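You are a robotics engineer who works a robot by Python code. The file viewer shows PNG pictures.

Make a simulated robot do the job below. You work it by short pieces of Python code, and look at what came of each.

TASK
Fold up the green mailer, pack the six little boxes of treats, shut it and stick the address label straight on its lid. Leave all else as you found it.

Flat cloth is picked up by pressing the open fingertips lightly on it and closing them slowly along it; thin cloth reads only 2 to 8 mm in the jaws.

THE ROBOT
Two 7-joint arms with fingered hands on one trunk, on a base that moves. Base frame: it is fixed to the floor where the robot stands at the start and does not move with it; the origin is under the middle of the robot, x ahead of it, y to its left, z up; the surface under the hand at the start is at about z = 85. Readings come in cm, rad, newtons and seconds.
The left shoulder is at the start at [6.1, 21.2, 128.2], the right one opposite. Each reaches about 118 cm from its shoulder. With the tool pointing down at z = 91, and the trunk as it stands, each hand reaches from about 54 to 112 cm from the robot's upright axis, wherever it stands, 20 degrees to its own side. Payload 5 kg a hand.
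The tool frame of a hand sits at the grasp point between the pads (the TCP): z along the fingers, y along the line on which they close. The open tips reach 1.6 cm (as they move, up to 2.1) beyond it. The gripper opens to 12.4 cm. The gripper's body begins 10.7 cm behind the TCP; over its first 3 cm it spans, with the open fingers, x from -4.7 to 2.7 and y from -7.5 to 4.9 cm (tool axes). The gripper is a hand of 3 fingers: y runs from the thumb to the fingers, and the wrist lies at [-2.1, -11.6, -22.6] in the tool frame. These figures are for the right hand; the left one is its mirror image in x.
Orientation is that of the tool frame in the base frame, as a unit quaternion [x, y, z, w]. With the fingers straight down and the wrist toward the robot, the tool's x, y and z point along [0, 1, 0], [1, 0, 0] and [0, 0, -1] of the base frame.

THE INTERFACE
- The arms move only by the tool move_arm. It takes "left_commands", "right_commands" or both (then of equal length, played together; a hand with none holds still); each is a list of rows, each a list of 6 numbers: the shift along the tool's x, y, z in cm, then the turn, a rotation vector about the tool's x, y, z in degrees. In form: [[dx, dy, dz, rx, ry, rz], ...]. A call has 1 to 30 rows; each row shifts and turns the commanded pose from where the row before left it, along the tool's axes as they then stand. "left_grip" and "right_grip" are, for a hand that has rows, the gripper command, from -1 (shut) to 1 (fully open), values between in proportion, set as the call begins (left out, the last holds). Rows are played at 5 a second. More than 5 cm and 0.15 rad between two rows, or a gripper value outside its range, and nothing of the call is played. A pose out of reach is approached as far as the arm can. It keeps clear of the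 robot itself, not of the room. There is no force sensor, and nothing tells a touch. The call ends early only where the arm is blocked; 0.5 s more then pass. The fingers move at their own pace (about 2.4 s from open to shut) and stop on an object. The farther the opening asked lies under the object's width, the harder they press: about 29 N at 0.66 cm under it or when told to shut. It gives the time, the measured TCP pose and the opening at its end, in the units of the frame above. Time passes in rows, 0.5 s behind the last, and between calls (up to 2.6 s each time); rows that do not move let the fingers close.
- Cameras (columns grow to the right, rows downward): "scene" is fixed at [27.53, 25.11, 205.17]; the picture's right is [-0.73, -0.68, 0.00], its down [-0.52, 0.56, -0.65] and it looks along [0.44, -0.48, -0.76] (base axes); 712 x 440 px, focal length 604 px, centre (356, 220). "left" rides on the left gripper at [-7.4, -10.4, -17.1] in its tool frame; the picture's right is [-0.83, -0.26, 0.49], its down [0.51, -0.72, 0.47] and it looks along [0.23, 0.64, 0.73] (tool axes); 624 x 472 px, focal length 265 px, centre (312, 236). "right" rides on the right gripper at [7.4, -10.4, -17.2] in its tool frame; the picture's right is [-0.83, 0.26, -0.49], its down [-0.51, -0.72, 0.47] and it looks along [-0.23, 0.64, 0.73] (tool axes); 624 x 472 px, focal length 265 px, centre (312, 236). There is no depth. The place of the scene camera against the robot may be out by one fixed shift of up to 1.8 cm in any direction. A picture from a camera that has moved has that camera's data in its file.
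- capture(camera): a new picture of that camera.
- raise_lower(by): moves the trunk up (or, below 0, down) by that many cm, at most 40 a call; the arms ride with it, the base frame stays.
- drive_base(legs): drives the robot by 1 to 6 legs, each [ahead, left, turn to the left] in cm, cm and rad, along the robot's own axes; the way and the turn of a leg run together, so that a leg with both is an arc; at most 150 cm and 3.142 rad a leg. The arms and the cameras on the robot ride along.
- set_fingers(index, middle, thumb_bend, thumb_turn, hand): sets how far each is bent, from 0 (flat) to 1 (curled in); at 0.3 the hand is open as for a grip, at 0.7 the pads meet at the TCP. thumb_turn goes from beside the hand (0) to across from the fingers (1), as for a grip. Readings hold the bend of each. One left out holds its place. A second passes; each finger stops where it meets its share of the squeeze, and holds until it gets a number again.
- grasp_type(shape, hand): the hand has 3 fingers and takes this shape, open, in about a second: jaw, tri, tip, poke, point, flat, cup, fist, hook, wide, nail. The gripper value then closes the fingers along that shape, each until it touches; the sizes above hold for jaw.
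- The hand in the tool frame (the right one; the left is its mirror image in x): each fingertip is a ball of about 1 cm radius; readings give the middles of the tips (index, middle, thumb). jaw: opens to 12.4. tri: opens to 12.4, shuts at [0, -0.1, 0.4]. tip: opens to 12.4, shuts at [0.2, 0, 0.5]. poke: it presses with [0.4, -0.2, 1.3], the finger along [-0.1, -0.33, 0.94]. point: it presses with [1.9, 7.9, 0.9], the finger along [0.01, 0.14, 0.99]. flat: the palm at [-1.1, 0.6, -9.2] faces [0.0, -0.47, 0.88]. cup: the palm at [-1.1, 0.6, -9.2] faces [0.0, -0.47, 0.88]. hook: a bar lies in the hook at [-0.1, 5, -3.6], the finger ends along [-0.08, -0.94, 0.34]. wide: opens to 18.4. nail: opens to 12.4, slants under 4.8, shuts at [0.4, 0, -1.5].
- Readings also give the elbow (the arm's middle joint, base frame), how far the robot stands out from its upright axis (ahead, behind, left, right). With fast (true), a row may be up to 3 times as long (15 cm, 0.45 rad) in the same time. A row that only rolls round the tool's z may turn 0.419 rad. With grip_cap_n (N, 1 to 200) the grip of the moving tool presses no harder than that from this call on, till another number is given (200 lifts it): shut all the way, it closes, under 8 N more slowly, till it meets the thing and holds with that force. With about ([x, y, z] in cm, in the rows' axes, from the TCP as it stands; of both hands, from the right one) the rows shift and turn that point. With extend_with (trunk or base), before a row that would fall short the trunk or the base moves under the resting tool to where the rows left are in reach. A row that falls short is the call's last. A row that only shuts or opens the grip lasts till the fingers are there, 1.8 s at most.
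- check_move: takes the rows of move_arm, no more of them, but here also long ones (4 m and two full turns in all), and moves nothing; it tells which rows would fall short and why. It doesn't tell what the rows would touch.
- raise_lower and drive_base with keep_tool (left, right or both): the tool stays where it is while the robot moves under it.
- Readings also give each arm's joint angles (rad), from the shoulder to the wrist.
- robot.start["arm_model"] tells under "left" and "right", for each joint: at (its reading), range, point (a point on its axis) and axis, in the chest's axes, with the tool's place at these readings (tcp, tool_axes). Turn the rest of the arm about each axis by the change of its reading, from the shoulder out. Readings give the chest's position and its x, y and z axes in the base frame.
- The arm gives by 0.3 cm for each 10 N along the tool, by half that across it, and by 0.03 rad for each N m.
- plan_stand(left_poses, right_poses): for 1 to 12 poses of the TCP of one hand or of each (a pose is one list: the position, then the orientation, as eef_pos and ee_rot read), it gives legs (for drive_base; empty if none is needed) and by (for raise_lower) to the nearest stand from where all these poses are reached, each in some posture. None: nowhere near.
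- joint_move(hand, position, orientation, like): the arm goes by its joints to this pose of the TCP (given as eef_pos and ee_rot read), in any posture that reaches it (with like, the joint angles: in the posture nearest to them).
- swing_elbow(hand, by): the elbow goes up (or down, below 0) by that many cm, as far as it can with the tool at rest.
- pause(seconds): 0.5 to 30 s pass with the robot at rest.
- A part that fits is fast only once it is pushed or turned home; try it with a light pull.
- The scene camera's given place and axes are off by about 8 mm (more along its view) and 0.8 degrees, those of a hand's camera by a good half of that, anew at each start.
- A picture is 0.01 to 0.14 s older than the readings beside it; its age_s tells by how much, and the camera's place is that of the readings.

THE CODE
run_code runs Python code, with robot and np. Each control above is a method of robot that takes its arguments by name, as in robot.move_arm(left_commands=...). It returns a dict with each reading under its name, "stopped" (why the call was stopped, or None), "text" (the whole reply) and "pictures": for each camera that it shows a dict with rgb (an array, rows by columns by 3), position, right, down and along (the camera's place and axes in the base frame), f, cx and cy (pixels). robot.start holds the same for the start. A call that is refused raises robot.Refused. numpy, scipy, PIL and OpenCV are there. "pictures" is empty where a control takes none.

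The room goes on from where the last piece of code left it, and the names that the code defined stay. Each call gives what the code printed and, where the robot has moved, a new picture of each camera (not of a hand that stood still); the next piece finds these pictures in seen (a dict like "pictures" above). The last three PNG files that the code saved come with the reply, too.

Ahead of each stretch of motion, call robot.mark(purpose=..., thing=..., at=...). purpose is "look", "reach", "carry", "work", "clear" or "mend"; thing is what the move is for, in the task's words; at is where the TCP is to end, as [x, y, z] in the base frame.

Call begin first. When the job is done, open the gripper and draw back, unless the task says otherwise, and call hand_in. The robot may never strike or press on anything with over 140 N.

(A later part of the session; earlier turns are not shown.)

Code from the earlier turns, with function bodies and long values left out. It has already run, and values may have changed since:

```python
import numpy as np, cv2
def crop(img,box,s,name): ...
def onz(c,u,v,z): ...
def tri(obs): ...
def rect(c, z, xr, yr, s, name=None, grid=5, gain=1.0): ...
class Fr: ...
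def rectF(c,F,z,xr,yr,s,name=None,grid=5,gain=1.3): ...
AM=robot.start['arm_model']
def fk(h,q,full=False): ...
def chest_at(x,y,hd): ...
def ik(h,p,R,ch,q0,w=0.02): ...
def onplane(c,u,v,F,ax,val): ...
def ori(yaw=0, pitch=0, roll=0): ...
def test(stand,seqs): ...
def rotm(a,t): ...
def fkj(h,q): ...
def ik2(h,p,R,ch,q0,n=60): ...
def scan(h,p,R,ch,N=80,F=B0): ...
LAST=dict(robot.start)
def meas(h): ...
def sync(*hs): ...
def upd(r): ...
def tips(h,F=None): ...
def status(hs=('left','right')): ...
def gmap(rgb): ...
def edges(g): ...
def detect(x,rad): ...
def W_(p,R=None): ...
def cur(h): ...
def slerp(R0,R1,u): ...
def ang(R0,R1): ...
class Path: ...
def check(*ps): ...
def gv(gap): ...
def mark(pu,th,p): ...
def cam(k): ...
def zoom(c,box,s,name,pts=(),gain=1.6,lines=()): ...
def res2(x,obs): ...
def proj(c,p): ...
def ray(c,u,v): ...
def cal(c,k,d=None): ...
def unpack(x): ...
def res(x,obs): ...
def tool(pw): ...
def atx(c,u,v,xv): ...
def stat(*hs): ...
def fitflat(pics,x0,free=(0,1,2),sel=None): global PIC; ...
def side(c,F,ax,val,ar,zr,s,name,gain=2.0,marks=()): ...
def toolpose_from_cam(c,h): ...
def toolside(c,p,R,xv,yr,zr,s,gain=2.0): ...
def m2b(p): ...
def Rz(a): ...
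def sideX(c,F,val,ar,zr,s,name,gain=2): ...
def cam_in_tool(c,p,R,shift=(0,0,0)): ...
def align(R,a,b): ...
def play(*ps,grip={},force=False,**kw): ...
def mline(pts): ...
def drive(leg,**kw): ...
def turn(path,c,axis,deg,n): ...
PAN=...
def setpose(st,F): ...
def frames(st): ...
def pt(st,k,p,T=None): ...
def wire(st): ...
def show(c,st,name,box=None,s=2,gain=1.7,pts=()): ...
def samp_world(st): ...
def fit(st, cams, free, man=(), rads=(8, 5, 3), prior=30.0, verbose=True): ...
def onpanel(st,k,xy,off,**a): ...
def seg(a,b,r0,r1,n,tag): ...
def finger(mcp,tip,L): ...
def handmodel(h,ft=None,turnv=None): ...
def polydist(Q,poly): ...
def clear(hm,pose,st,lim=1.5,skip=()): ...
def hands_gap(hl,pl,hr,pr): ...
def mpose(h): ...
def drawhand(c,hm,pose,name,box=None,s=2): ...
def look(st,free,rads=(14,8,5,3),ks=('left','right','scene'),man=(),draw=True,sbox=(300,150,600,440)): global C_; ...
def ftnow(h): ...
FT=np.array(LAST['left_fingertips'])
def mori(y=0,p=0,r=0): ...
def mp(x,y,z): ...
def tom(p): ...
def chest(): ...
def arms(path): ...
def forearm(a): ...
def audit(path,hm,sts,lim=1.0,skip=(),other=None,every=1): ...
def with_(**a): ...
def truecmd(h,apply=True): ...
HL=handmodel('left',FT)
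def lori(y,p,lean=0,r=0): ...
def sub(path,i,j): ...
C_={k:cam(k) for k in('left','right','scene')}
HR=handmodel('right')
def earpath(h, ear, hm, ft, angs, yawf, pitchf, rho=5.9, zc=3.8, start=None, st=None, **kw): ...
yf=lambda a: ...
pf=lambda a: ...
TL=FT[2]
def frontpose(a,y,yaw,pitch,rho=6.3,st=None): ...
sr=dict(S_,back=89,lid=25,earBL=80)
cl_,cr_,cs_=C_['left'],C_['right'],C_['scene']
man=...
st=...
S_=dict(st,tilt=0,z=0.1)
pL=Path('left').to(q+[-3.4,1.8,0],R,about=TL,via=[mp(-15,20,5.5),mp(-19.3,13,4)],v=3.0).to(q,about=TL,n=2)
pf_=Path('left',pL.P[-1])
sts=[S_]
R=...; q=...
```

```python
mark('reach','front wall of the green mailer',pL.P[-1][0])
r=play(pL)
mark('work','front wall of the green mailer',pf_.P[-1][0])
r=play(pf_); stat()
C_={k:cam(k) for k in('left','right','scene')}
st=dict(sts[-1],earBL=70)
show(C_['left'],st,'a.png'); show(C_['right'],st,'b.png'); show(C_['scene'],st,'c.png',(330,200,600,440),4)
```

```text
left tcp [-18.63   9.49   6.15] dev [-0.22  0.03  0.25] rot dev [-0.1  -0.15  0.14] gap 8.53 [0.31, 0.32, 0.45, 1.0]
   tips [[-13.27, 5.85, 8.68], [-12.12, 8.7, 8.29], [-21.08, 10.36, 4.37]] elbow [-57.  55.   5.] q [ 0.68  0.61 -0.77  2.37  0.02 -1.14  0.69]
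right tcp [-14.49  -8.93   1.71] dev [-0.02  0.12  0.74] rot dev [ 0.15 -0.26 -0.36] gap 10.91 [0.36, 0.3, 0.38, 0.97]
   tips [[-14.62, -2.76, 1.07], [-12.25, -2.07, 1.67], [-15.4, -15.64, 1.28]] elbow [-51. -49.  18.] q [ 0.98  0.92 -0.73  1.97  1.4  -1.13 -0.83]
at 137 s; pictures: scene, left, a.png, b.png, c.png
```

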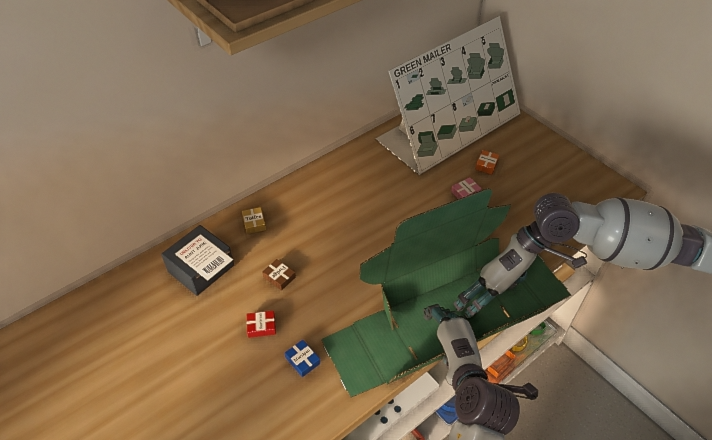

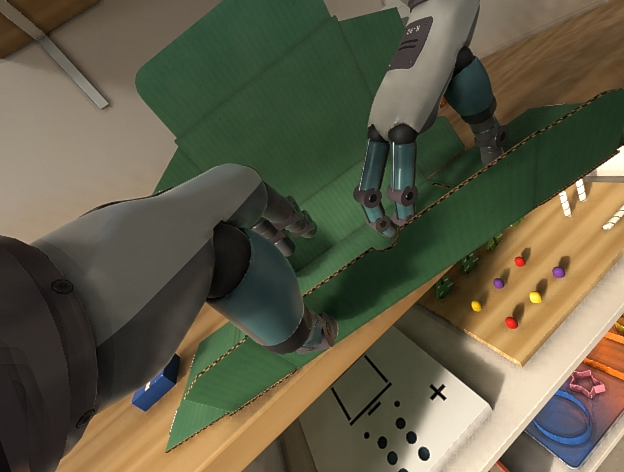

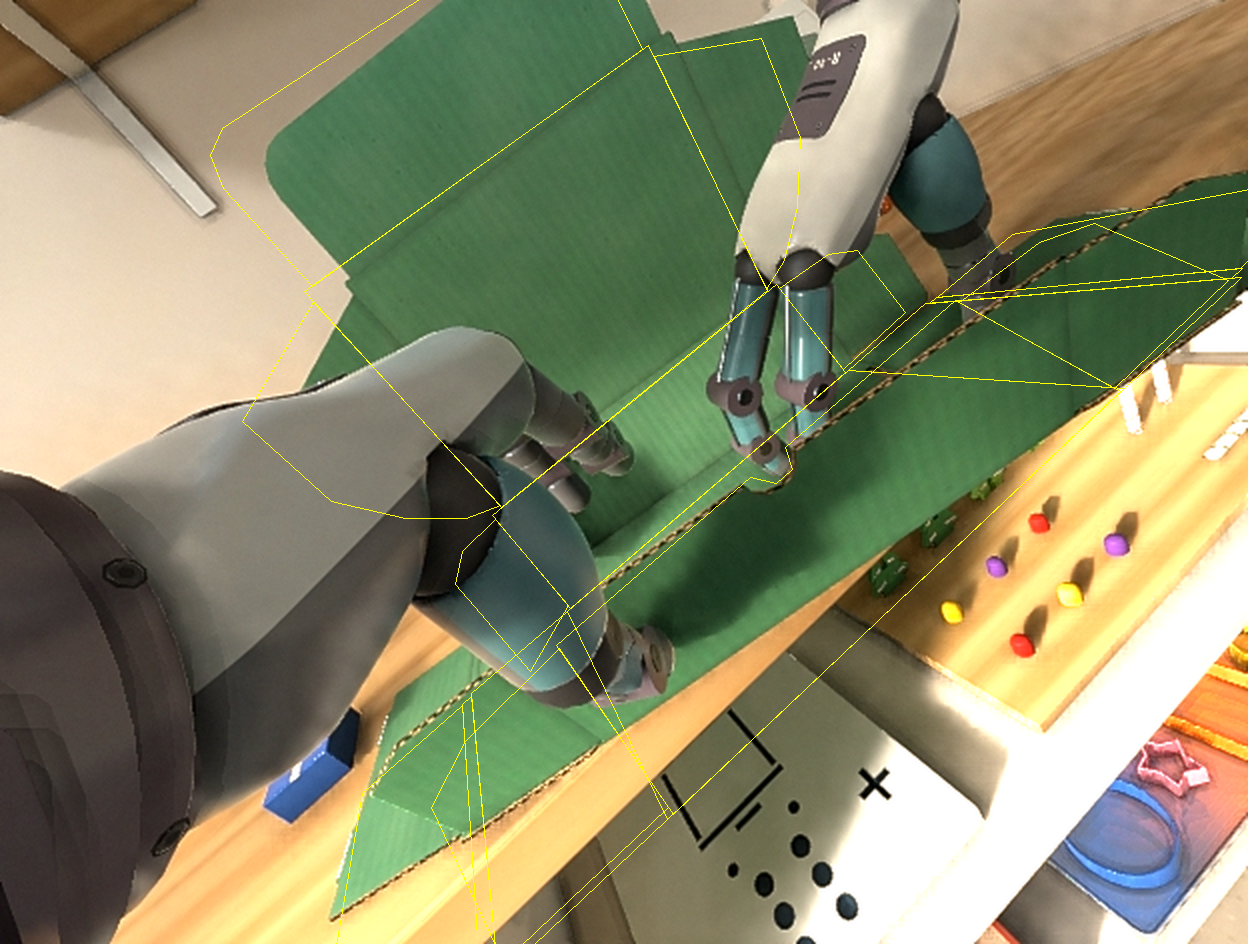

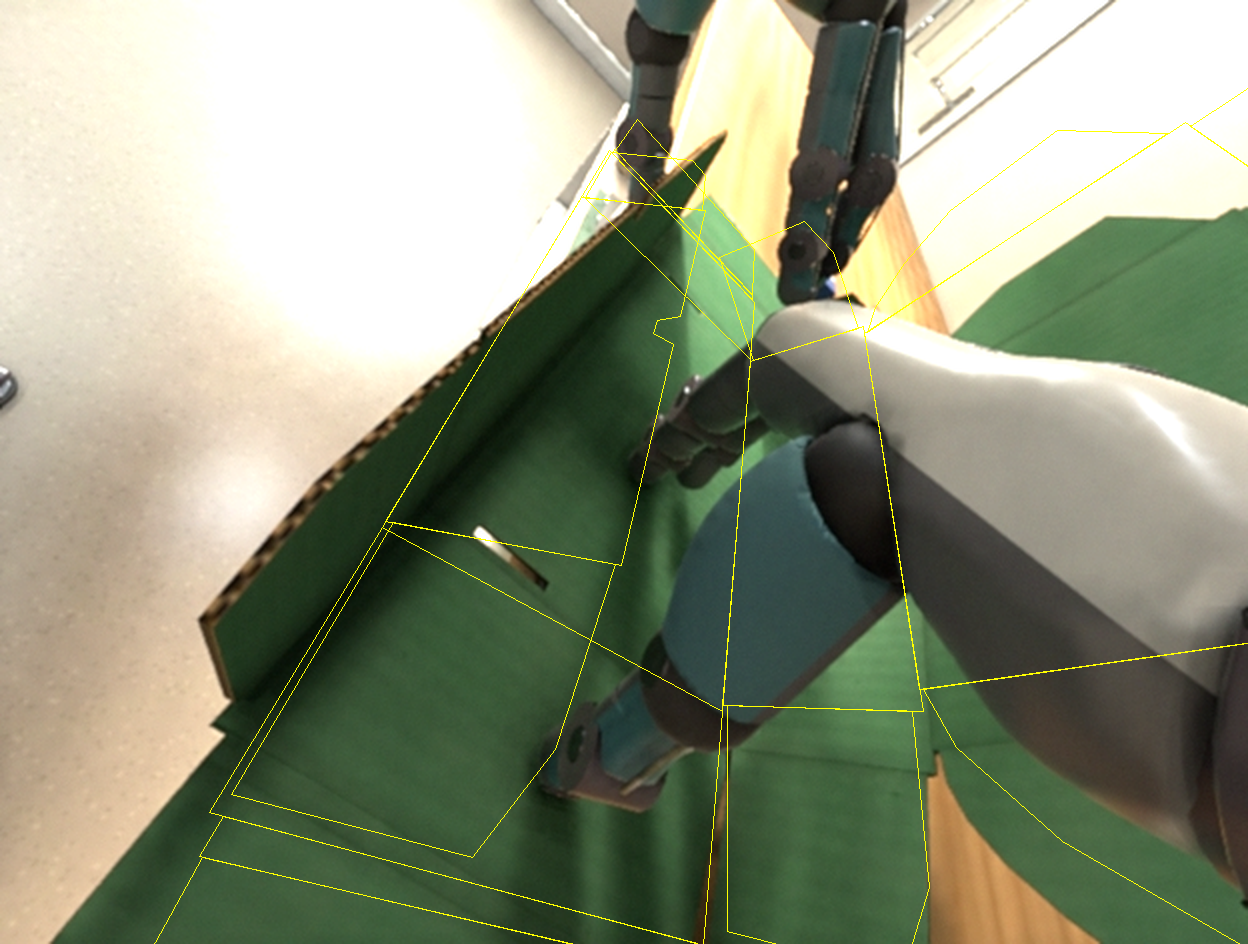

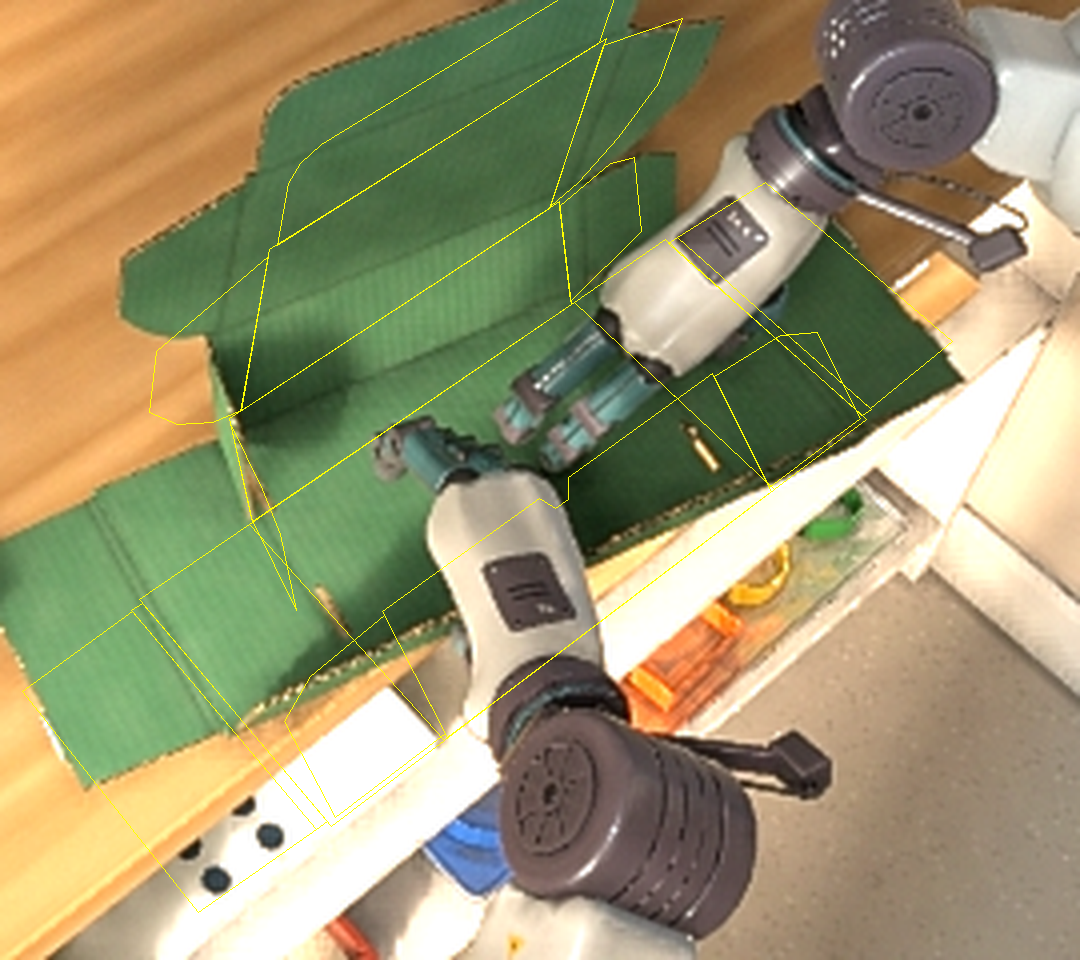

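```python
cl_,cr_,cs_=C_['left'],C_['right'],C_['scene']
def sc(u,v,o=(330,200),s=4): return (o[0]+u/s,o[1]+v/s)
man=[(cs_,'innerL',(-7.55,28.95),sc(87,787)),(cs_,'innerR',(-7.55,-28.95),sc(962,381)),(cs_,'flapL',(28.9,18.55),sc(123,263)),(cs_,'flapR',(28.9,-18.55),sc(721,20)),(cl_,'innerL',(-7.55,28.95),(166,459)),(cl_,'lid',(32,11.7),(173,141)),(cl_,'front',(-14.9,0),(384,244.5)),(cr_,'earFR',(-14.2,-20.2),(101,309)),(cr_,'earFL',(-14.2,20.2),(362,66)),(cl_,'earFL',(-14.2,20.2),(185,396))]
st=fit(dict(S_,yaw=-14,x=-12,front=100,earBL=70),[cl_,cr_,cs_],['x','y','z','yaw','tilt','rollx','back','lid','front','earFL','earFR'],man=man,rads=(0,6,3))
show(cl_,st,'a.png'); show(cr_,st,'b.png'); show(cs_,st,'c.png',(310,180,600,440),4)
print(LAST['left_fingertips'])
```

```text
228 pts, med res 0.57; x -12.44(0.0), y 0.86(0.0), z 0.27(0.0), yaw -12.22(0.1), tilt 1.56(0.3), rollx -0.13(0.1), back 62.40(1.2), lid 35.52(1.4), front 79.23(0.4), earFL -0.48(0.7), earFR -2.01(0.4)
[[-1.19, 6.83, 0.54], [1.88, 6.58, 0.85], [-0.18, -3.12, 0.45]]
at 137 s; pictures: a.png, b.png, c.png
```

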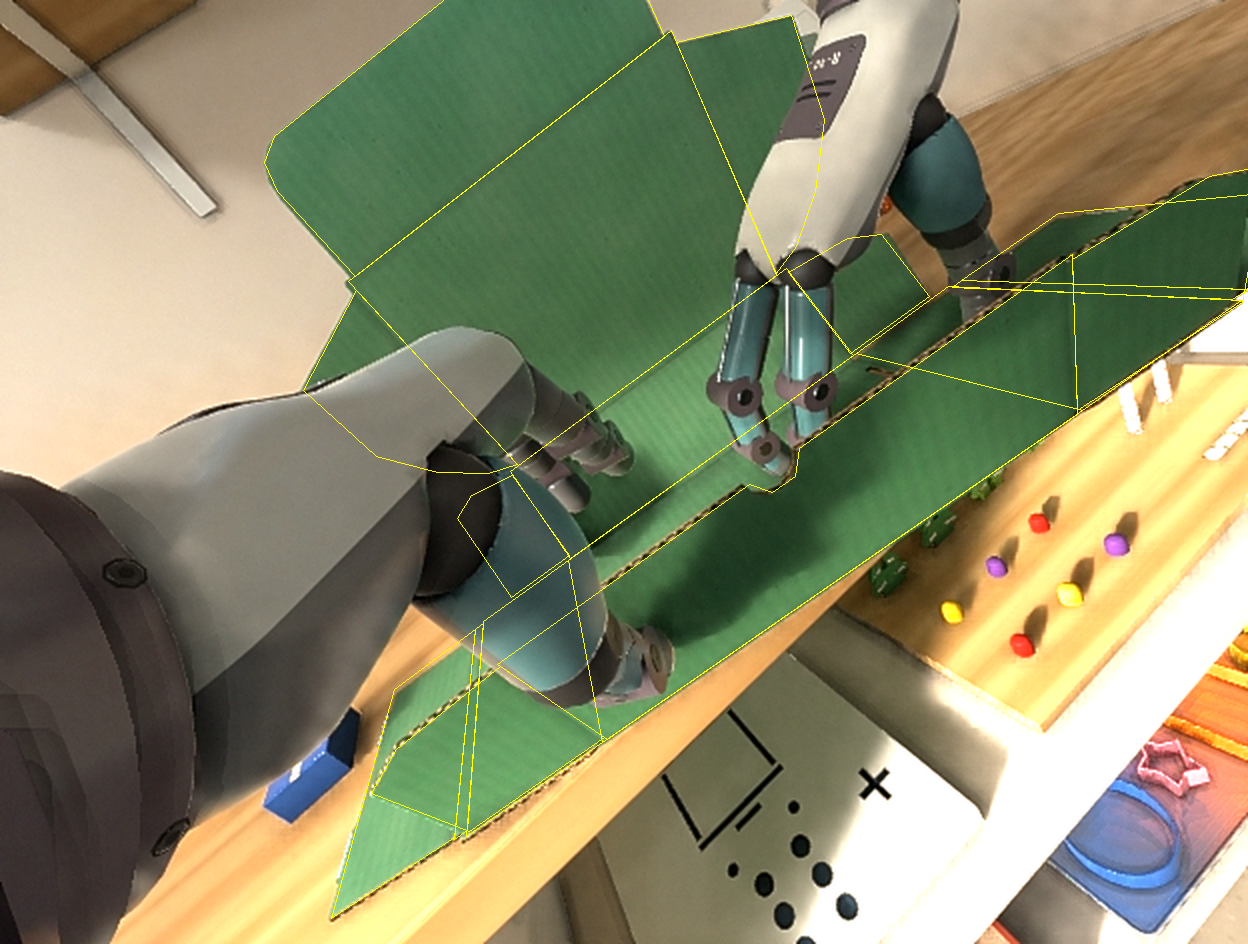

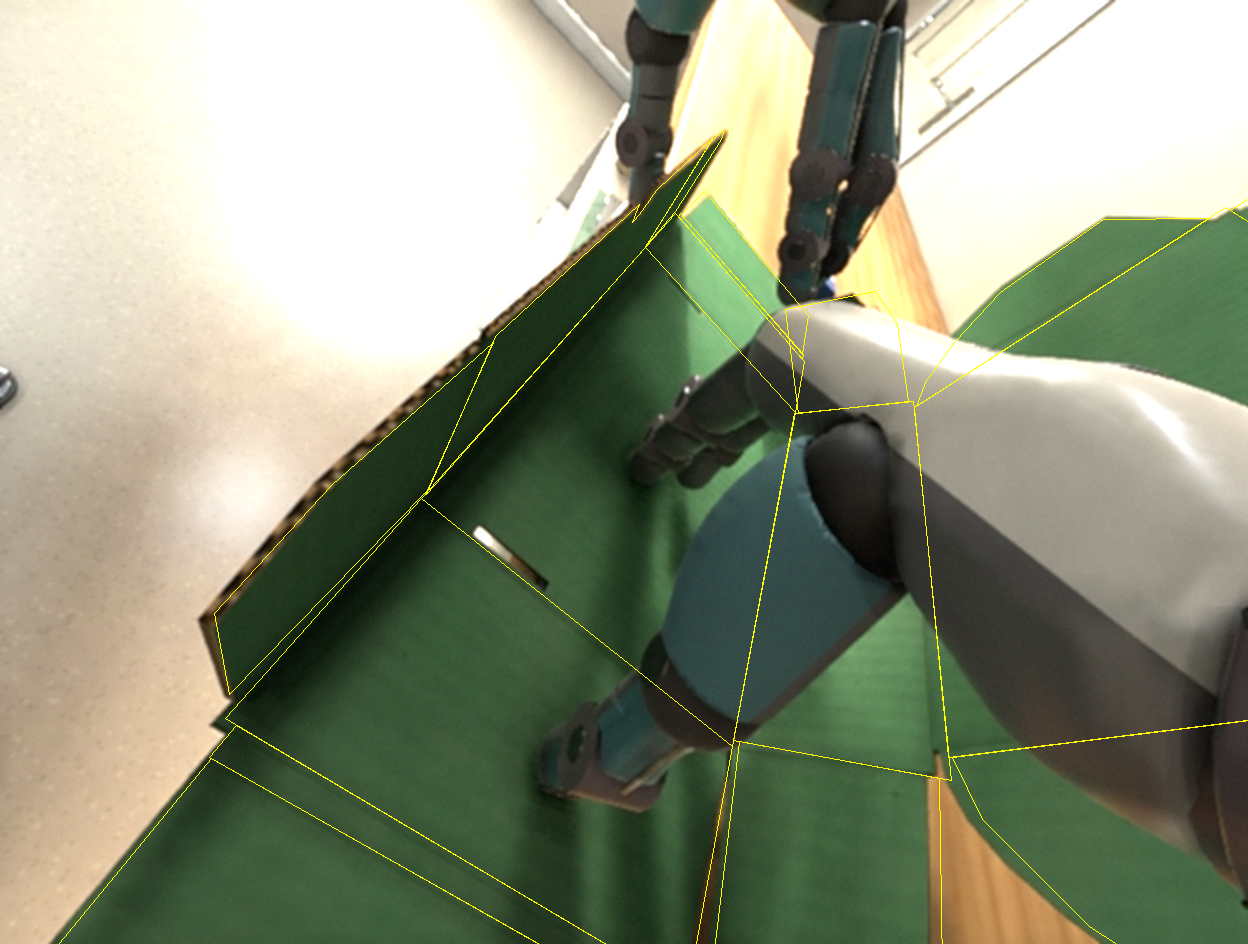

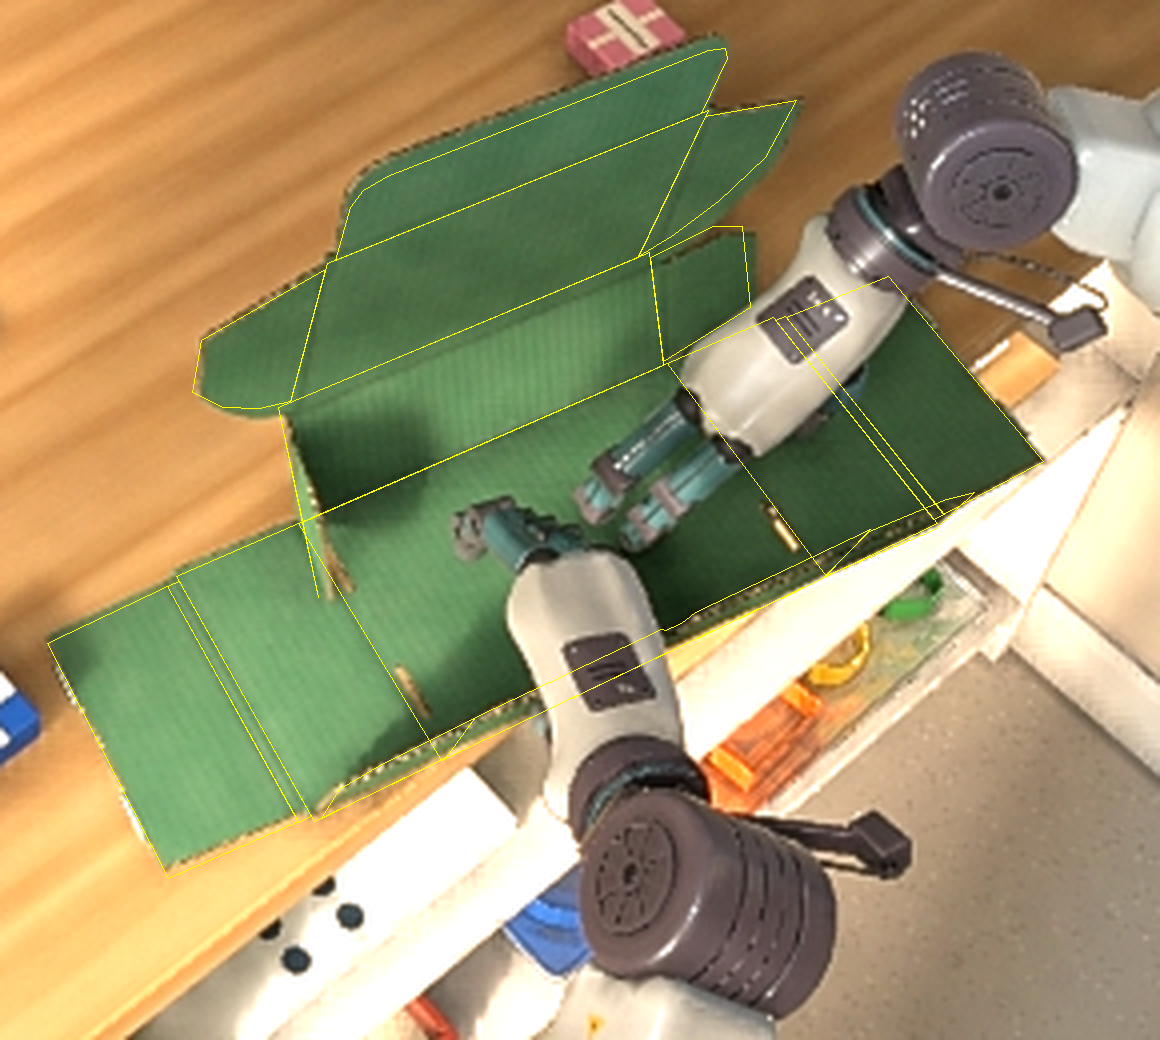

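```python
S_=dict(st,tilt=0,z=0.1,rollx=0,back=69,lid=25,earFL=0,earFR=0,earBL=72)
truecmd('right'); FR=np.array([[0.93,7.1,0.37],[-1.57,7.23,0.47],[0.07,-7.16,0.25]]); HR=handmodel('right',FR)
def wallpath(h,pan,hm,ft,rowspec,start=None,st=None):
    # rowspec: (state changes, flat point on the panel, orientation); the nearer fingertip touches the outer face
    path=Path(h,start); sts=[]
    for ch,xy,R in rowspec:
        s=dict(st or S_); s.update(ch); sts.append(s); n=-frames(s)[pan][0][:,2]
        i=int(np.argmin(ft[:2]@R.T@n)); mid=(ft[:2].mean(0)-ft[i])@R.T; mid-=n*(mid@n)
        path.to(pt(s,pan,(xy[0],xy[1],-1.2))-mid,R,about=ft[i],n=1)
    return path,[sts[0]]+sts
AA=[22,35,48,61,74,86,98,109,120,130,138]
spec=[(dict(front=a),(-8.15-6.5,-4.5),mori(np.interp(a,[22,90,138],[-48,-36,-28]),np.interp(a,[22,90,138],[40,24,14]))) for a in AA]
pf_,sts=wallpath('left','front',HL,FT,spec); pf_.P=pf_.P[1:]; sts=sts[1:]
pL=Path('left').to(mp(-6,4.5,10),mori(-16,27),about=FT[0],n=2).to(*pf_.P[0],via=[mp(-21,8,10),mp(-23,4,1)],v=3)
pR=Path('right').wait(4).to(mp(1.0,0.8,1.8),lori(88,0.9,7),about=FR[0],via=[mp(-1.3,-3.5,3),mp(1,0.8,3)],n=4).to(mp(1.0,0.8,0.3),about=FR[0],n=3)
print((FR@pR.P[-1][1].T+pR.P[-1][0]).round(2).tolist())
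audit(pL,HL,[S_,dict(S_,front=70),dict(S_,front=55),dict(S_,front=45)],1.0,other=(HR,pR))
audit(pf_,HL,sts,0.9,other=(HR,sub(pR,len(pR),len(pR))))
print(clear(HR,pR.P[-1],sts[-1],2,skip=('base','sideR')))
check(pL,pR)
```

```text
right cmd offset [-0.12  0.18 -0.01] spread [0.08 0.02 0.01]
[[-11.29, 1.43, 0.3], [-8.84, 0.95, 0.51], [-13.95, -12.61, 0.24]]
0 el [-57.  55.   5.] m0.16    front/thumbT -0.6 front/thumb3 -0.4 front/thumb2 1.0
1 el [-58.  57.   5.] m0.11    front/thumbT -0.7 front/thumb3 0.4
2 el [-59.  59.   6.] m0.06    front/thumbT -0.9 front/thumb3 0.8
3 el [-61.  62.   8.] m0.01    
4 el [-63.  65.  10.] m0.00 ERR   
5 el [-66.  66.  12.] m0.00 ERR   
6 el [-66.  66.  12.] m0.04    front/middleT 0.7
7 el [-66.  66.  12.] m0.11    front/middleT 0.7 front/middle3 0.8
8 el [-64.  66.  12.] m0.19    
9 el [-61.  65.  12.] m0.28    
0 el [-61.  65.  12.] m0.28    front/middle2 -0.9 front/middle3 -0.9 front/middleT 0.1 front/index2 0.3 front/index3 0.3 front/indexT 0.8
1 el [-60.  65.  11.] m0.22    front/middle2 -1.0 front/middle3 -1.0 front/middleT 0.1 front/index2 0.8 front/index3 0.8
2 el [-60.  64.  11.] m0.17    front/middle2 -0.6 front/middle3 -0.6 front/middleT 0.1
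3 el [-58.  63.  11.] m0.13    front/middle2 -0.2 front/middle3 -0.2 front/middleT 0.1
4 el [-56.  62.  10.] m0.11    front/middle3 0.1 front/middleT 0.1 front/middle2 0.3
5 el [-54.  61.  10.] m0.10    front/middleT 0.1 front/middle3 0.3 front/middle2 0.7
6 el [-52.  59.   9.] m0.11    front/middleT 0.1 front/middle3 0.5
7 el [-51.  58.   9.] m0.13    front/middleT 0.1 front/middle3 0.7
8 el [-49.  56.   9.] m0.15   (3.5, 'middle2', 'palm') front/middleT 0.1 front/middle3 0.8
9 el [-48.  55.   9.] m0.18   (2.5, 'middle2', 'index1') front/middleT 0.1
10 el [-47.  54.   8.] m0.20   (1.8, 'middle2', 'index1') front/middleT 0.1
front/index1 1.5 front/index2 1.6 front/thumb2 1.9 front/thumb1 2.0
11 rows; left hand would fall short: row 4 (row 4: joint 4 at its end (1 is at the shoulder); short by 1.8 cm and 0.052 rad; another posture of the arm reaches the last pose; with extend_with the robot looks for a place from which the rows are in reach)
left fingertips at the last pose, as now bent (base frame): [[43.9, -43.3, 85.9], [46.8, -42.2, 85.5], [42.5, -35.7, 79.7]]
right fingertips at the last pose, as now bent (base frame): [[61.8, -44.2, 85.2], [64.4, -44.4, 85.6], [57.5, -56.7, 85.4]]
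at 140 s; pictures: scene
```

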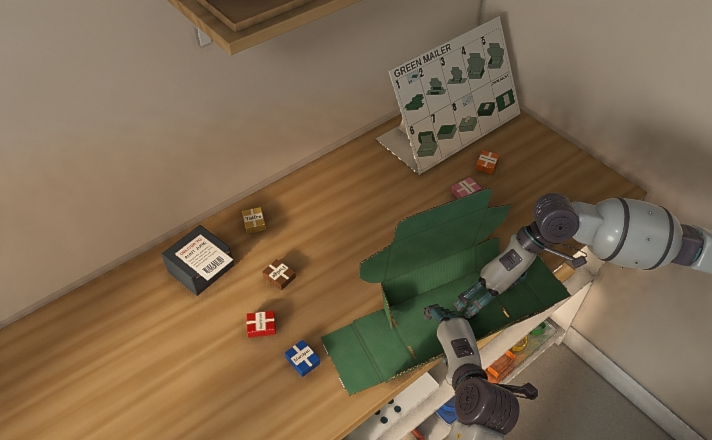

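```python
import inspect
print(S_)
stat()
```

```text
{'front': np.float64(79.23355745514831), 'back': 69, 'lid': 25, 'tuck': np.float64(0.2640014677019941), 'flapL': 0, 'earFL': 0, 'earBL': 72, 'sideL': 0.0, 'spineL': 0.0, 'innerL': 0.0, 'flapR': 0, 'earFR': 0, 'earBR': np.float64(-11.061675901574517), 'sideR': 0.0, 'spineR': 0.0, 'innerR': 0.0, 'x': np.float64(-12.440397477997571), 'y': np.float64(0.8608202354752866), 'z': 0.1, 'yaw': np.float64(-12.217462098058038), 'tilt': 0, 'rollx': 0}
left tcp [-18.63   9.49   6.15] dev [-0.22  0.03  0.25] rot dev [-0.1  -0.15  0.14] gap 8.53 [0.31, 0.32, 0.45, 1.0]
   tips [[-13.27, 5.85, 8.68], [-12.12, 8.7, 8.29], [-21.08, 10.36, 4.37]] elbow [-57.  55.   5.] q [ 0.68  0.61 -0.77  2.37  0.02 -1.14  0.69]
right tcp [-14.49  -8.93   1.71] dev [ 0.1  -0.06  0.75] rot dev [ 0.15 -0.26 -0.36] gap 10.91 [0.36, 0.3, 0.38, 0.97]
   tips [[-14.62, -2.76, 1.07], [-12.25, -2.07, 1.67], [-15.4, -15.64, 1.28]] elbow [-51. -49.  18.] q [ 0.98  0.92 -0.73  1.97  1.4  -1.13 -0.83]
at 140 s; pictures: none, as the robot has not moved
```

```python
print(PAN)
C_={k:cam(k) for k in ('scene','left','right')}
from PIL import Image
for k,n in zip(('scene','left','right'),'abc'):
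    im=Image.fromarray(C_[k]['rgb']); im=im.resize((im.width*2,im.height*2),Image.LANCZOS); im.save(n+'.png')
```

```text
{'base': (None, None, None, [(-8.15, -12.75), (8.15, -12.75), (8.15, 12.75), (-8.15, 12.75)]), 'front': ('base', (-8.15, 0), (0, 1), [(-8.15, -12.5), (-15.9, -12.5), (-15.9, -1.1), (-14.9, -0.5), (-14.9, 0.5), (-15.9, 1.1), (-15.9, 12.5), (-8.15, 12.5)]), 'back': ('base', (8.15, 0), (0, -1), [(8.15, -12.5), (16.05, -12.5), (16.05, 12.5), (8.15, 12.5)]), 'lid': ('back', (16.05, 0), (0, -1), [(16.05, -11.7), (32, -11.7), (32, 11.7), (16.05, 11.7)]), 'tuck': ('lid', (32, 0), (0, -1), [(32, -11.2), (37.3, -11.2), (38.55, -10.65), (39.1, -9.4), (39.1, 9.4), (38.55, 10.65), (37.3, 11.2), (32, 11.2)]), 'flapL': ('lid', (0, 11.7), (1, 0), [(16.2, 11.7), (17, 13.8), (19.4, 16.4), (22.9, 18.55), (28.9, 18.55), (31.4, 11.7)]), 'earFL': ('front', (0, 12.5), (1, 0), [(-8.4, 12.5), (-8.4, 20.2), (-14.2, 20.2), (-15.35, 17.8), (-15.7, 12.5)]), 'earBL': ('back', (0, 12.5), (1, 0), [(8.4, 12.5), (8.4, 20.2), (14.2, 20.2), (15.35, 17.8), (15.7, 12.5)]), 'sideL': ('base', (0, 12.75), (1, 0), [(-8.15, 12.75), (-8.15, 20.6), (8.15, 20.6), (8.15, 12.75)]), 'spineL': ('sideL', (0, 20.6), (1, 0), [(-7.85, 20.6), (-7.85, 21.35), (7.85, 21.35), (7.85, 20.6)]), 'innerL': ('spineL', (0, 21.35), (1, 0), [(-7.8, 21.35), (-7.55, 28.95), (7.55, 28.95), (7.8, 21.35)]), 'flapR': ('lid', (0, -11.7), (-1, 0), [(16.2, -11.7), (17, -13.8), (19.4, -16.4), (22.9, -18.55), (28.9, -18.55), (31.4, -11.7)]), 'earFR': ('front', (0, -12.5), (-1, 0), [(-8.4, -12.5), (-8.4, -20.2), (-14.2, -20.2), (-15.35, -17.8), (-15.7, -12.5)]), 'earBR': ('back', (0, -12.5), (-1, 0), [(8.4, -12.5), (8.4, -20.2), (14.2, -20.2), (15.35, -17.8), (15.7, -12.5)]), 'sideR': ('base', (0, -12.75), (-1, 0), [(-8.15, -12.75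), (-8.15, -20.6), (8.15, -20.6), (8.15, -12.75)]), 'spineR': ('sideR', (0, -20.6), (-1, 0), [(-7.85, -20.6), (-7.85, -21.35), (7.85, -21.35), (7.85, -20.6)]), 'innerR': ('spineR', (0, -21.35), (-1, 0), [(-7.8, -21.35), (-7.55, -28.95), (7.55, -28.95), (7.8, -21.35)])}
at 143 s; pictures: a.png, b.png, c.png
```

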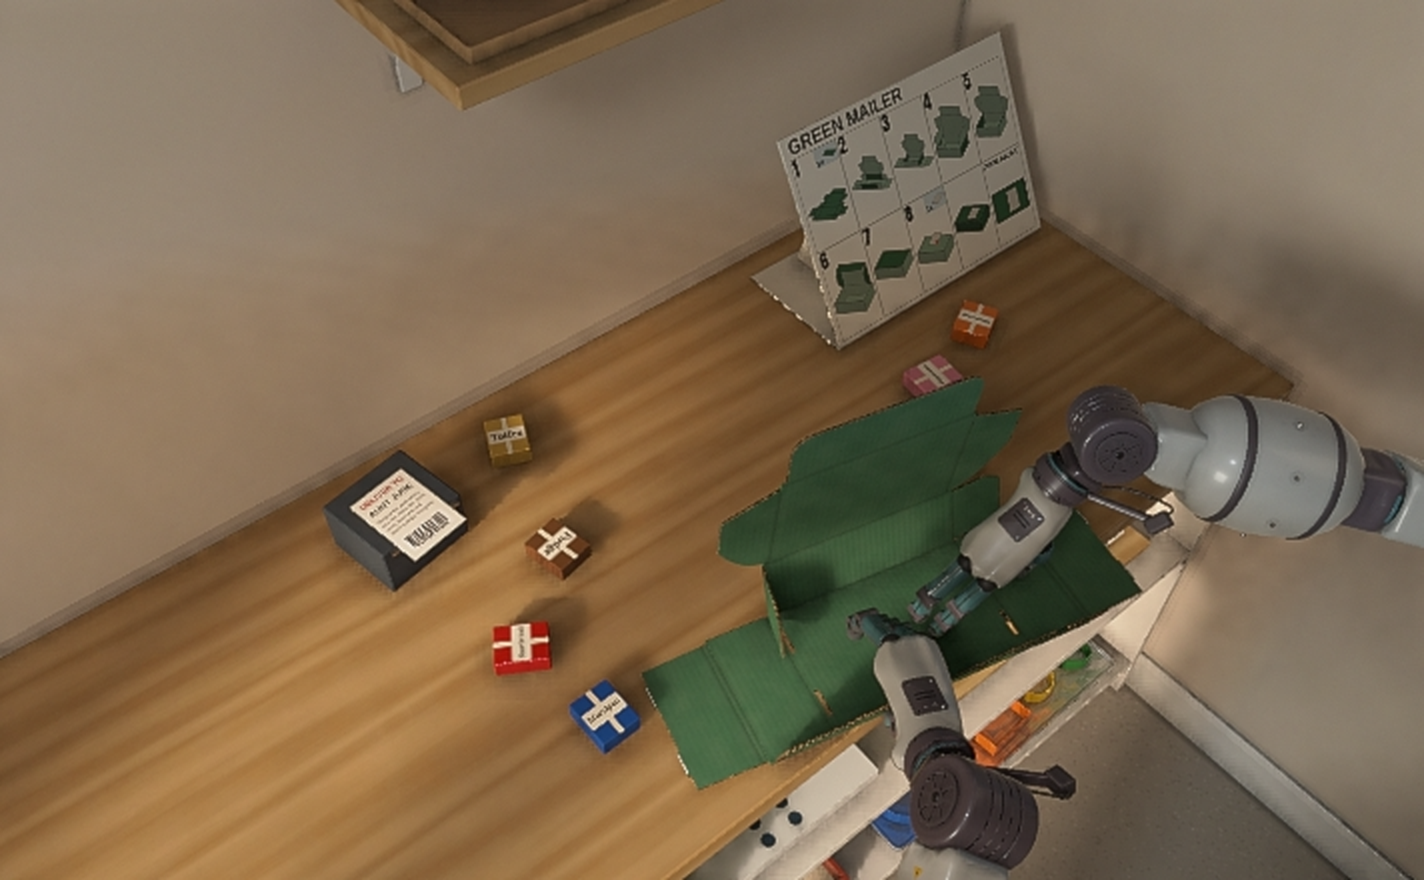

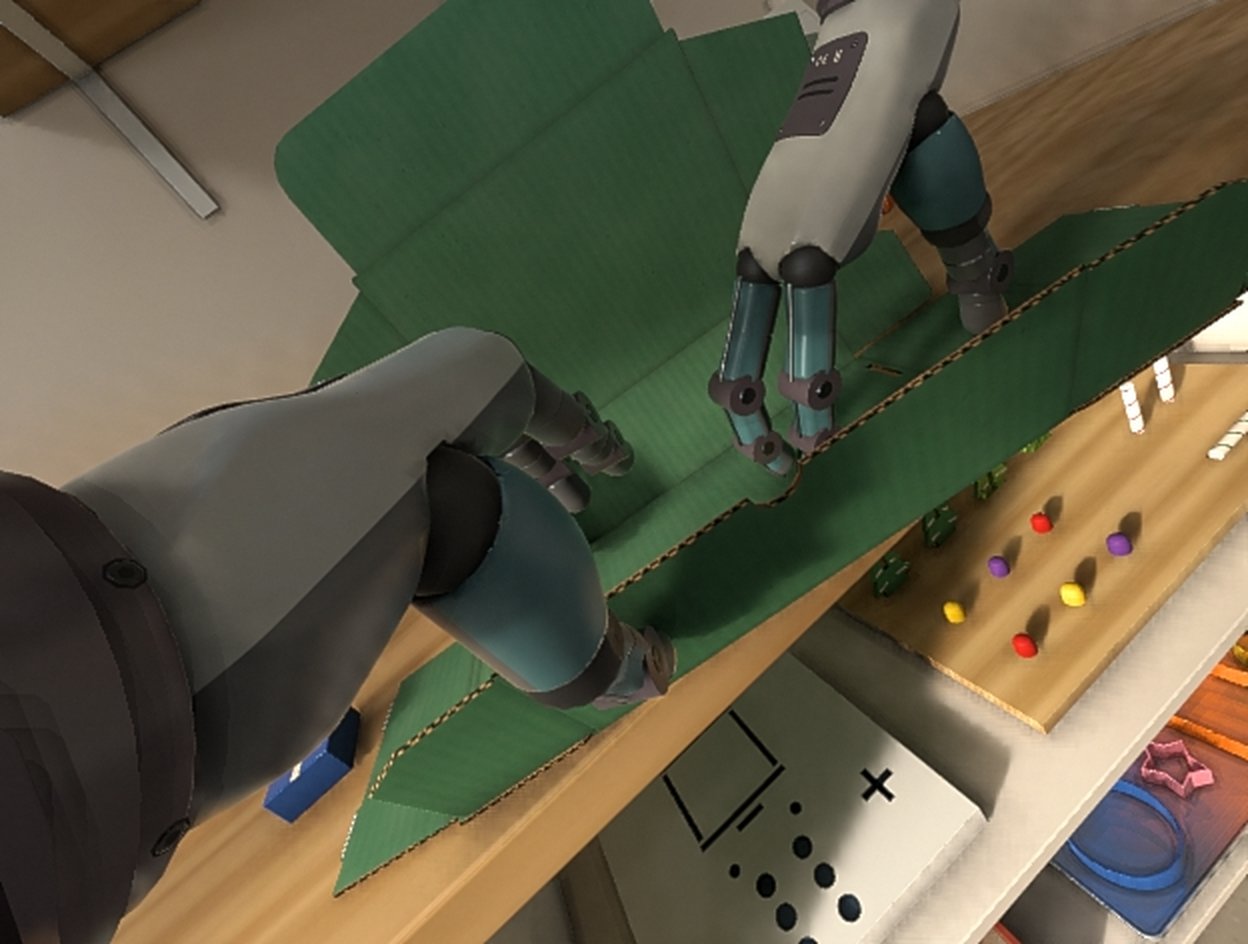

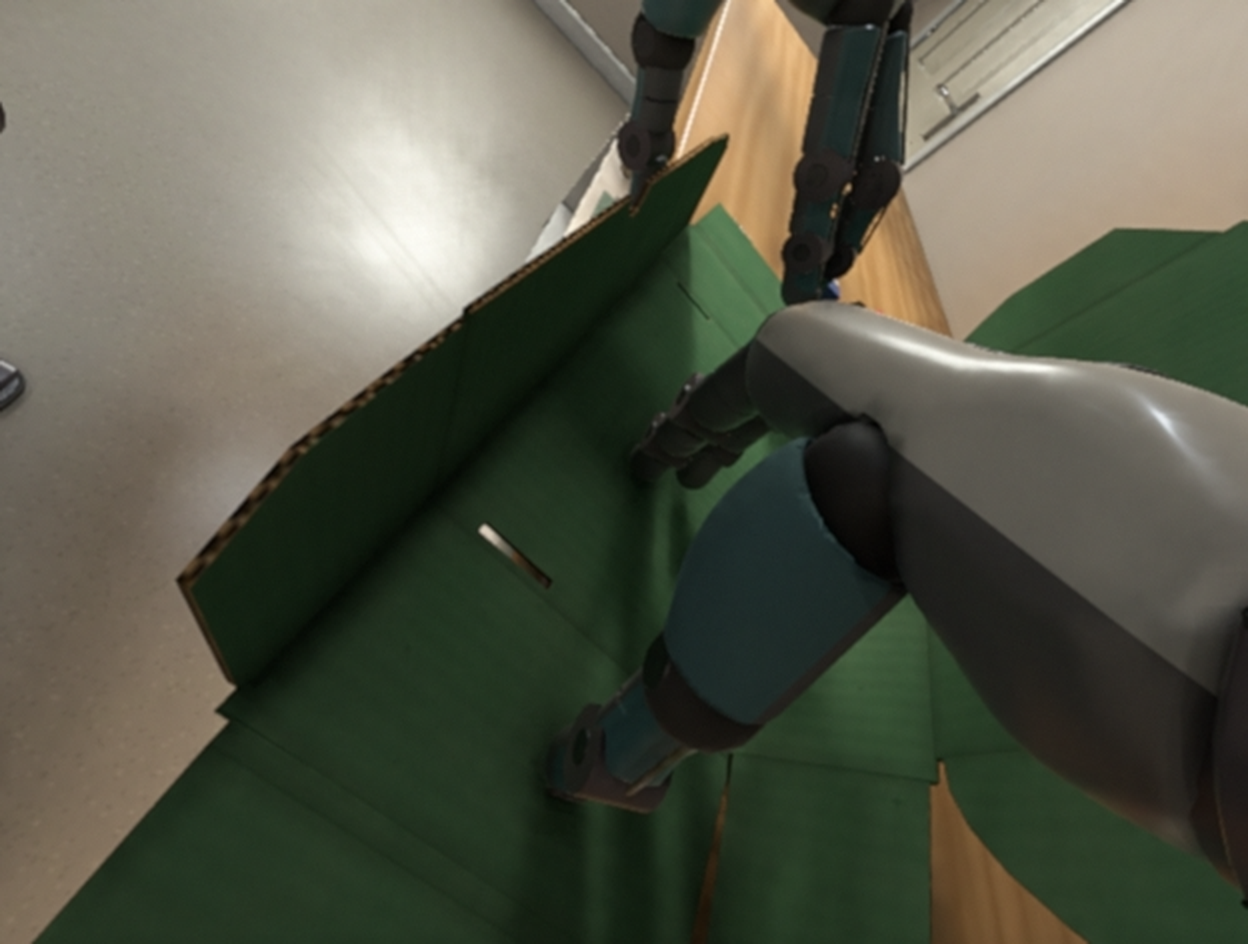

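```python
def desc(R):
    # yaw/pitch description
    z=R[:,2]; y=R[:,1]
    return 'z',z.round(2),'y',y.round(2)
for nm in ['pL','pR','pf_']:
    p=globals().get(nm)
    if p is None: print(nm,'none'); continue
    print(nm,p.h,len(p))
    for q,R in p.P: print('  ',tom(q).round(1),desc(Rz(-S_['yaw'])@R))
print(AM['left']['range']); print(AM['right']['range'])
print(FT,FR)
print(LAST.keys())
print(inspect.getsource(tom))
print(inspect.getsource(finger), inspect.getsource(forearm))
```

```text
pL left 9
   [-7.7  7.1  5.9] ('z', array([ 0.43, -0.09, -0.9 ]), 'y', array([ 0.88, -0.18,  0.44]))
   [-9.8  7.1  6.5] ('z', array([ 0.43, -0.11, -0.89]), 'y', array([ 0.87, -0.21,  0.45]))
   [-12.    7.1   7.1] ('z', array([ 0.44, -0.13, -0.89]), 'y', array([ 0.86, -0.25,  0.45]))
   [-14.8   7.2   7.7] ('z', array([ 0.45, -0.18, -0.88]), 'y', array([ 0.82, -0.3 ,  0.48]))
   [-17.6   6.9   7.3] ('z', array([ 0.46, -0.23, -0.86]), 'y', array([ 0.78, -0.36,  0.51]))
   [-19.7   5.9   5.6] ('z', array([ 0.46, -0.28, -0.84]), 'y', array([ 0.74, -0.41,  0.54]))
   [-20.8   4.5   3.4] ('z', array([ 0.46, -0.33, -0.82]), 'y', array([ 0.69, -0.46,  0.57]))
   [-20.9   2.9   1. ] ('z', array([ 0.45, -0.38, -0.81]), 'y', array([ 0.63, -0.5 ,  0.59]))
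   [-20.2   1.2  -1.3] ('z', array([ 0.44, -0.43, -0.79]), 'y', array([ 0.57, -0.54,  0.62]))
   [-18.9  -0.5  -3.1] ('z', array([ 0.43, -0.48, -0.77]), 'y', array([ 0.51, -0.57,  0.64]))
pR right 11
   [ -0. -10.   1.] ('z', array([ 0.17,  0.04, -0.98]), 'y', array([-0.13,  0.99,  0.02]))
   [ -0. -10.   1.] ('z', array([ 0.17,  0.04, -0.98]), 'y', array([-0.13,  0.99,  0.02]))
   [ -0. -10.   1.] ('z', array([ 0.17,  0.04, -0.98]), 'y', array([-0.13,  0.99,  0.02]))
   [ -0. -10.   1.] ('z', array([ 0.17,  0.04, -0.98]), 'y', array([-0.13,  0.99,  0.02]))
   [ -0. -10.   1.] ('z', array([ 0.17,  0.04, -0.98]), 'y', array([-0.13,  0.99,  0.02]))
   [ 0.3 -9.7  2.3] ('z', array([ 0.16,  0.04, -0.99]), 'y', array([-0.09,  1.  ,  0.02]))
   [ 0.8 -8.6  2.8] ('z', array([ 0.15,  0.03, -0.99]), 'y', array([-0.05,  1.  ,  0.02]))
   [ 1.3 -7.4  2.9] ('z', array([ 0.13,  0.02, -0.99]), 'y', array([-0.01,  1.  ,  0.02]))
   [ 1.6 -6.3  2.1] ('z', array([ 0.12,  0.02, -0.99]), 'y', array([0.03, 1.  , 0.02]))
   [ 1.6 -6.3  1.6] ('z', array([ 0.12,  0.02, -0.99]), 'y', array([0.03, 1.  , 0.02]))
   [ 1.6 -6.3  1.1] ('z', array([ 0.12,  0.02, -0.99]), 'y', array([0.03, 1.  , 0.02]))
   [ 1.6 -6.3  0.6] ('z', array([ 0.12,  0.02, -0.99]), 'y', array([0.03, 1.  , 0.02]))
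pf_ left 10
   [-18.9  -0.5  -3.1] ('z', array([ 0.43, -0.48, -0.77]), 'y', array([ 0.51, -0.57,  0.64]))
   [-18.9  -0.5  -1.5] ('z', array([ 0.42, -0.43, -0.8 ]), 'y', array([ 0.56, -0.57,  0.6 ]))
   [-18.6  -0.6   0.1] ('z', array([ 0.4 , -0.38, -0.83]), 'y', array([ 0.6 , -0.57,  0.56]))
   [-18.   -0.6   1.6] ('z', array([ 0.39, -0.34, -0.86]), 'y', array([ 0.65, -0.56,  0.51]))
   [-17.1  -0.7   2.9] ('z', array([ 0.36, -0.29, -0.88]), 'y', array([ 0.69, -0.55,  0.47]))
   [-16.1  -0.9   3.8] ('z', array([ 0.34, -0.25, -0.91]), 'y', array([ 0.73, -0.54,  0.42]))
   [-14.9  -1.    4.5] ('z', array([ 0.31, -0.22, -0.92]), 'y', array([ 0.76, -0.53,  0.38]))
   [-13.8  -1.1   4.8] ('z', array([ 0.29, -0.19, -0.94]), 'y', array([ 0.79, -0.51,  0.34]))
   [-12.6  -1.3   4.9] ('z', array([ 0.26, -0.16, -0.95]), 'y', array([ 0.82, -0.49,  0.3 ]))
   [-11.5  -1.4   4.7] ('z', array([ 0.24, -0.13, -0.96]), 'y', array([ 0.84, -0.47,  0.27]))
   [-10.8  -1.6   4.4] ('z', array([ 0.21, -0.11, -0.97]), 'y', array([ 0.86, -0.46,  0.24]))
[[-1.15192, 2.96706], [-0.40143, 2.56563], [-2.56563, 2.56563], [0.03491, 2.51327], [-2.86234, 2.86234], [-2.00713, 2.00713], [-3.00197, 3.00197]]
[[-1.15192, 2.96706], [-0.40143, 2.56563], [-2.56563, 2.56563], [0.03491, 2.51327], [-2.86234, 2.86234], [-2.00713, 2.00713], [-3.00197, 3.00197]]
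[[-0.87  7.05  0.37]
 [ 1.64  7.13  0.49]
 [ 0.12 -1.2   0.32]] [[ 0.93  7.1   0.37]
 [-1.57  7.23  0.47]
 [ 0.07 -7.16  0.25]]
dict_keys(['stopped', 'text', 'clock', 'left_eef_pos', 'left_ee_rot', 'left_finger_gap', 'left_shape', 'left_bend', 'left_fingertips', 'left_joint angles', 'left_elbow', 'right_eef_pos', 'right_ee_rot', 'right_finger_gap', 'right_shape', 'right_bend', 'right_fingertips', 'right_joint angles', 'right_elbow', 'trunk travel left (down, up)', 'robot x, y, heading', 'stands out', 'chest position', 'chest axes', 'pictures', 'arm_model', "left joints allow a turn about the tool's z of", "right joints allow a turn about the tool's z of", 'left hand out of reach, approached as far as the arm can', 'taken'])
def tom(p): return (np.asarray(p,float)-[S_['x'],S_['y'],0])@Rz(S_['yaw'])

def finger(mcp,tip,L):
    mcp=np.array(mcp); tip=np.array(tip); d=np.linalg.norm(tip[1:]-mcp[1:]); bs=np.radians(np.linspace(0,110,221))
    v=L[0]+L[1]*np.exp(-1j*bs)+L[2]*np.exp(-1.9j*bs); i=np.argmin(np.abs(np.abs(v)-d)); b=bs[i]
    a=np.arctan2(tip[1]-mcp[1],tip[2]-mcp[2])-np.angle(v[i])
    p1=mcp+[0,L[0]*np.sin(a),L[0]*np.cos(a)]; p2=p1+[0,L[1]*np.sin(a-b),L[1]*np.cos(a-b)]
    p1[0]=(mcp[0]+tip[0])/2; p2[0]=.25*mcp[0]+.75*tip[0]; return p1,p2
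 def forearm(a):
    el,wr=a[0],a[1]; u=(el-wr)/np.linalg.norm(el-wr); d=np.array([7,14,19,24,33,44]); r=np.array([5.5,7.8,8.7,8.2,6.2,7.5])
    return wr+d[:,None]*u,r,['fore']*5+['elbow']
at 143 s; pictures: none, as the robot has not moved
```

```python
print('L tips M',tom(tips('left')).round(2)); print('R tips M',tom(tips('right')).round(2))
print(np.array(LAST['left_fingertips']), np.array(LAST['right_fingertips']))
FTL=np.array(LAST['left_fingertips'],float); FTL[2]=[0.12,-2.5,0.45]
hmL=handmodel('left',FTL); hmR=handmodel('right')
# right: roll upright about the contact line, press a bit more
tR=tips('right'); pR=Path('right'); ax=(tR[0]-tR[2]); ax/=np.linalg.norm(ax)
turn(pR,(tR[0]+tR[2])/2-[0,0,0.75],ax,10,3)
for i in range(1,4): pR.P[i]=(pR.P[i][0]-[0,0,0.05*i],pR.P[i][1])
print('R z axis',(Rz(-S_['yaw'])@pR.P[-1][1])[:,2].round(2))
pL=Path('left'); sts=[dict(S_)]
spec=[(79,6.4,4.9,-10,26),(81,5.2,5.4,-8,25),(85,4.1,5.7,-6,24),(94,3.4,5.8,-4,23),(105,3.2,5.8,-3,22),(116,3.2,5.8,-3,21),(126,3.2,5.8,-3,20),(135,3.2,5.8,-3,19)]
for a,y,rho,yw,pi in spec:
    s=dict(S_,front=a); sts.append(s); pL.to(pt(s,'front',(-8.15-rho,y,-1.2)),mori(yw,pi),about=FTL[2],n=1)
pRm=Path('right'); pRm.P=[(p+[0,0,0.8],R) for p,R in pR.P]
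audit(pL,hmL,sts,1.5,other=(hmR,pRm))
pRm.wait(5); audit(pRm,hmR,sts,1.5,skip=('base','sideR'))
for p,R in pL.P: print(tom(p+R@FTL[2]).round(2))
check(pL,pR)
```

```text
L tips M [[ -1.87   4.7    8.68]
 [ -1.35   7.73   8.29]
 [-10.46   7.46   4.37]]
R tips M [[ -1.36  -4.     1.07]
 [  0.81  -2.82   1.67]
 [  0.6  -16.75   1.28]]
[[-1.19  6.83  0.54]
 [ 1.88  6.58  0.85]
 [-0.18 -3.12  0.45]] [[ 0.78  6.12  0.66]
 [-1.59  7.02  0.5 ]
 [ 0.38 -6.77  0.2 ]]
R z axis [-0.    0.02 -1.  ]
0 el [-57.  55.   5.] m0.16    front/thumbT -0.5 front/thumb3 0.5 front/thumb2 1.5
1 el [-57.  54.   4.] m0.14    front/thumbT 0.1 front/thumb3 1.1
2 el [-56.  51.   3.] m0.14    front/thumbT 0.1 front/thumb3 1.1
3 el [-55.  49.   2.] m0.15    front/thumbT 0.1 front/thumb3 1.2
4 el [-54.  47.   2.] m0.17   (3.6, 'indexT', 'middle1') front/thumbT 0.1 front/thumb3 1.3
5 el [-53.  46.   2.] m0.20   (3.4, 'indexT', 'middle1') front/thumbT 0.1 front/thumb3 1.5
6 el [-52.  46.   2.] m0.23   (3.3, 'indexT', 'middle1') front/thumbT 0.1
7 el [-51.  45.   2.] m0.26   (3.4, 'indexT', 'middle1') front/thumbT 0.1
8 el [-50.  45.   2.] m0.29   (3.6, 'indexT', 'middle1') front/thumbT 0.1
0 el [-51. -49.  18.] m0.54  tab indexT 0.1  
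1 el [-50. -48.  18.] m0.58  tab indexT 0.1  
2 el [-49. -48.  18.] m0.61  tab indexT 0.0  
3 el [-49. -47.  18.] m0.65  tab indexT -0.0  
4 el [-49. -47.  18.] m0.65  tab indexT -0.0  
5 el [-49. -47.  18.] m0.65  tab indexT -0.0  
6 el [-49. -47.  18.] m0.65  tab indexT -0.0  
7 el [-49. -47.  18.] m0.65  tab indexT -0.0  front/index1 0.7 front/index2 0.7
8 el [-49. -47.  18.] m0.65  tab indexT -0.0  front/index1 -0.1 front/index2 -0.1 front/index3 1.4
[-9.64  7.67  4.4 ]
[-10.26   6.4    4.68]
[-10.18   5.2    5.25]
[-9.84  4.1   5.67]
[-8.94  3.4   5.97]
[-7.81  3.2   6.01]
[-6.69  3.2   5.84]
[-5.71  3.2   5.5 ]
[-4.9   3.2   5.05]
8 rows; every row is in reach
left fingertips at the last pose, as now bent (base frame): [[64.8, -43.8, 93.2], [66.0, -40.9, 92.7], [56.9, -38.7, 90.0]]
right fingertips at the last pose, as now bent (base frame): [[58.0, -47.0, 85.3], [60.6, -46.7, 85.4], [55.7, -59.8, 85.6]]
at 145 s; pictures: scene
```

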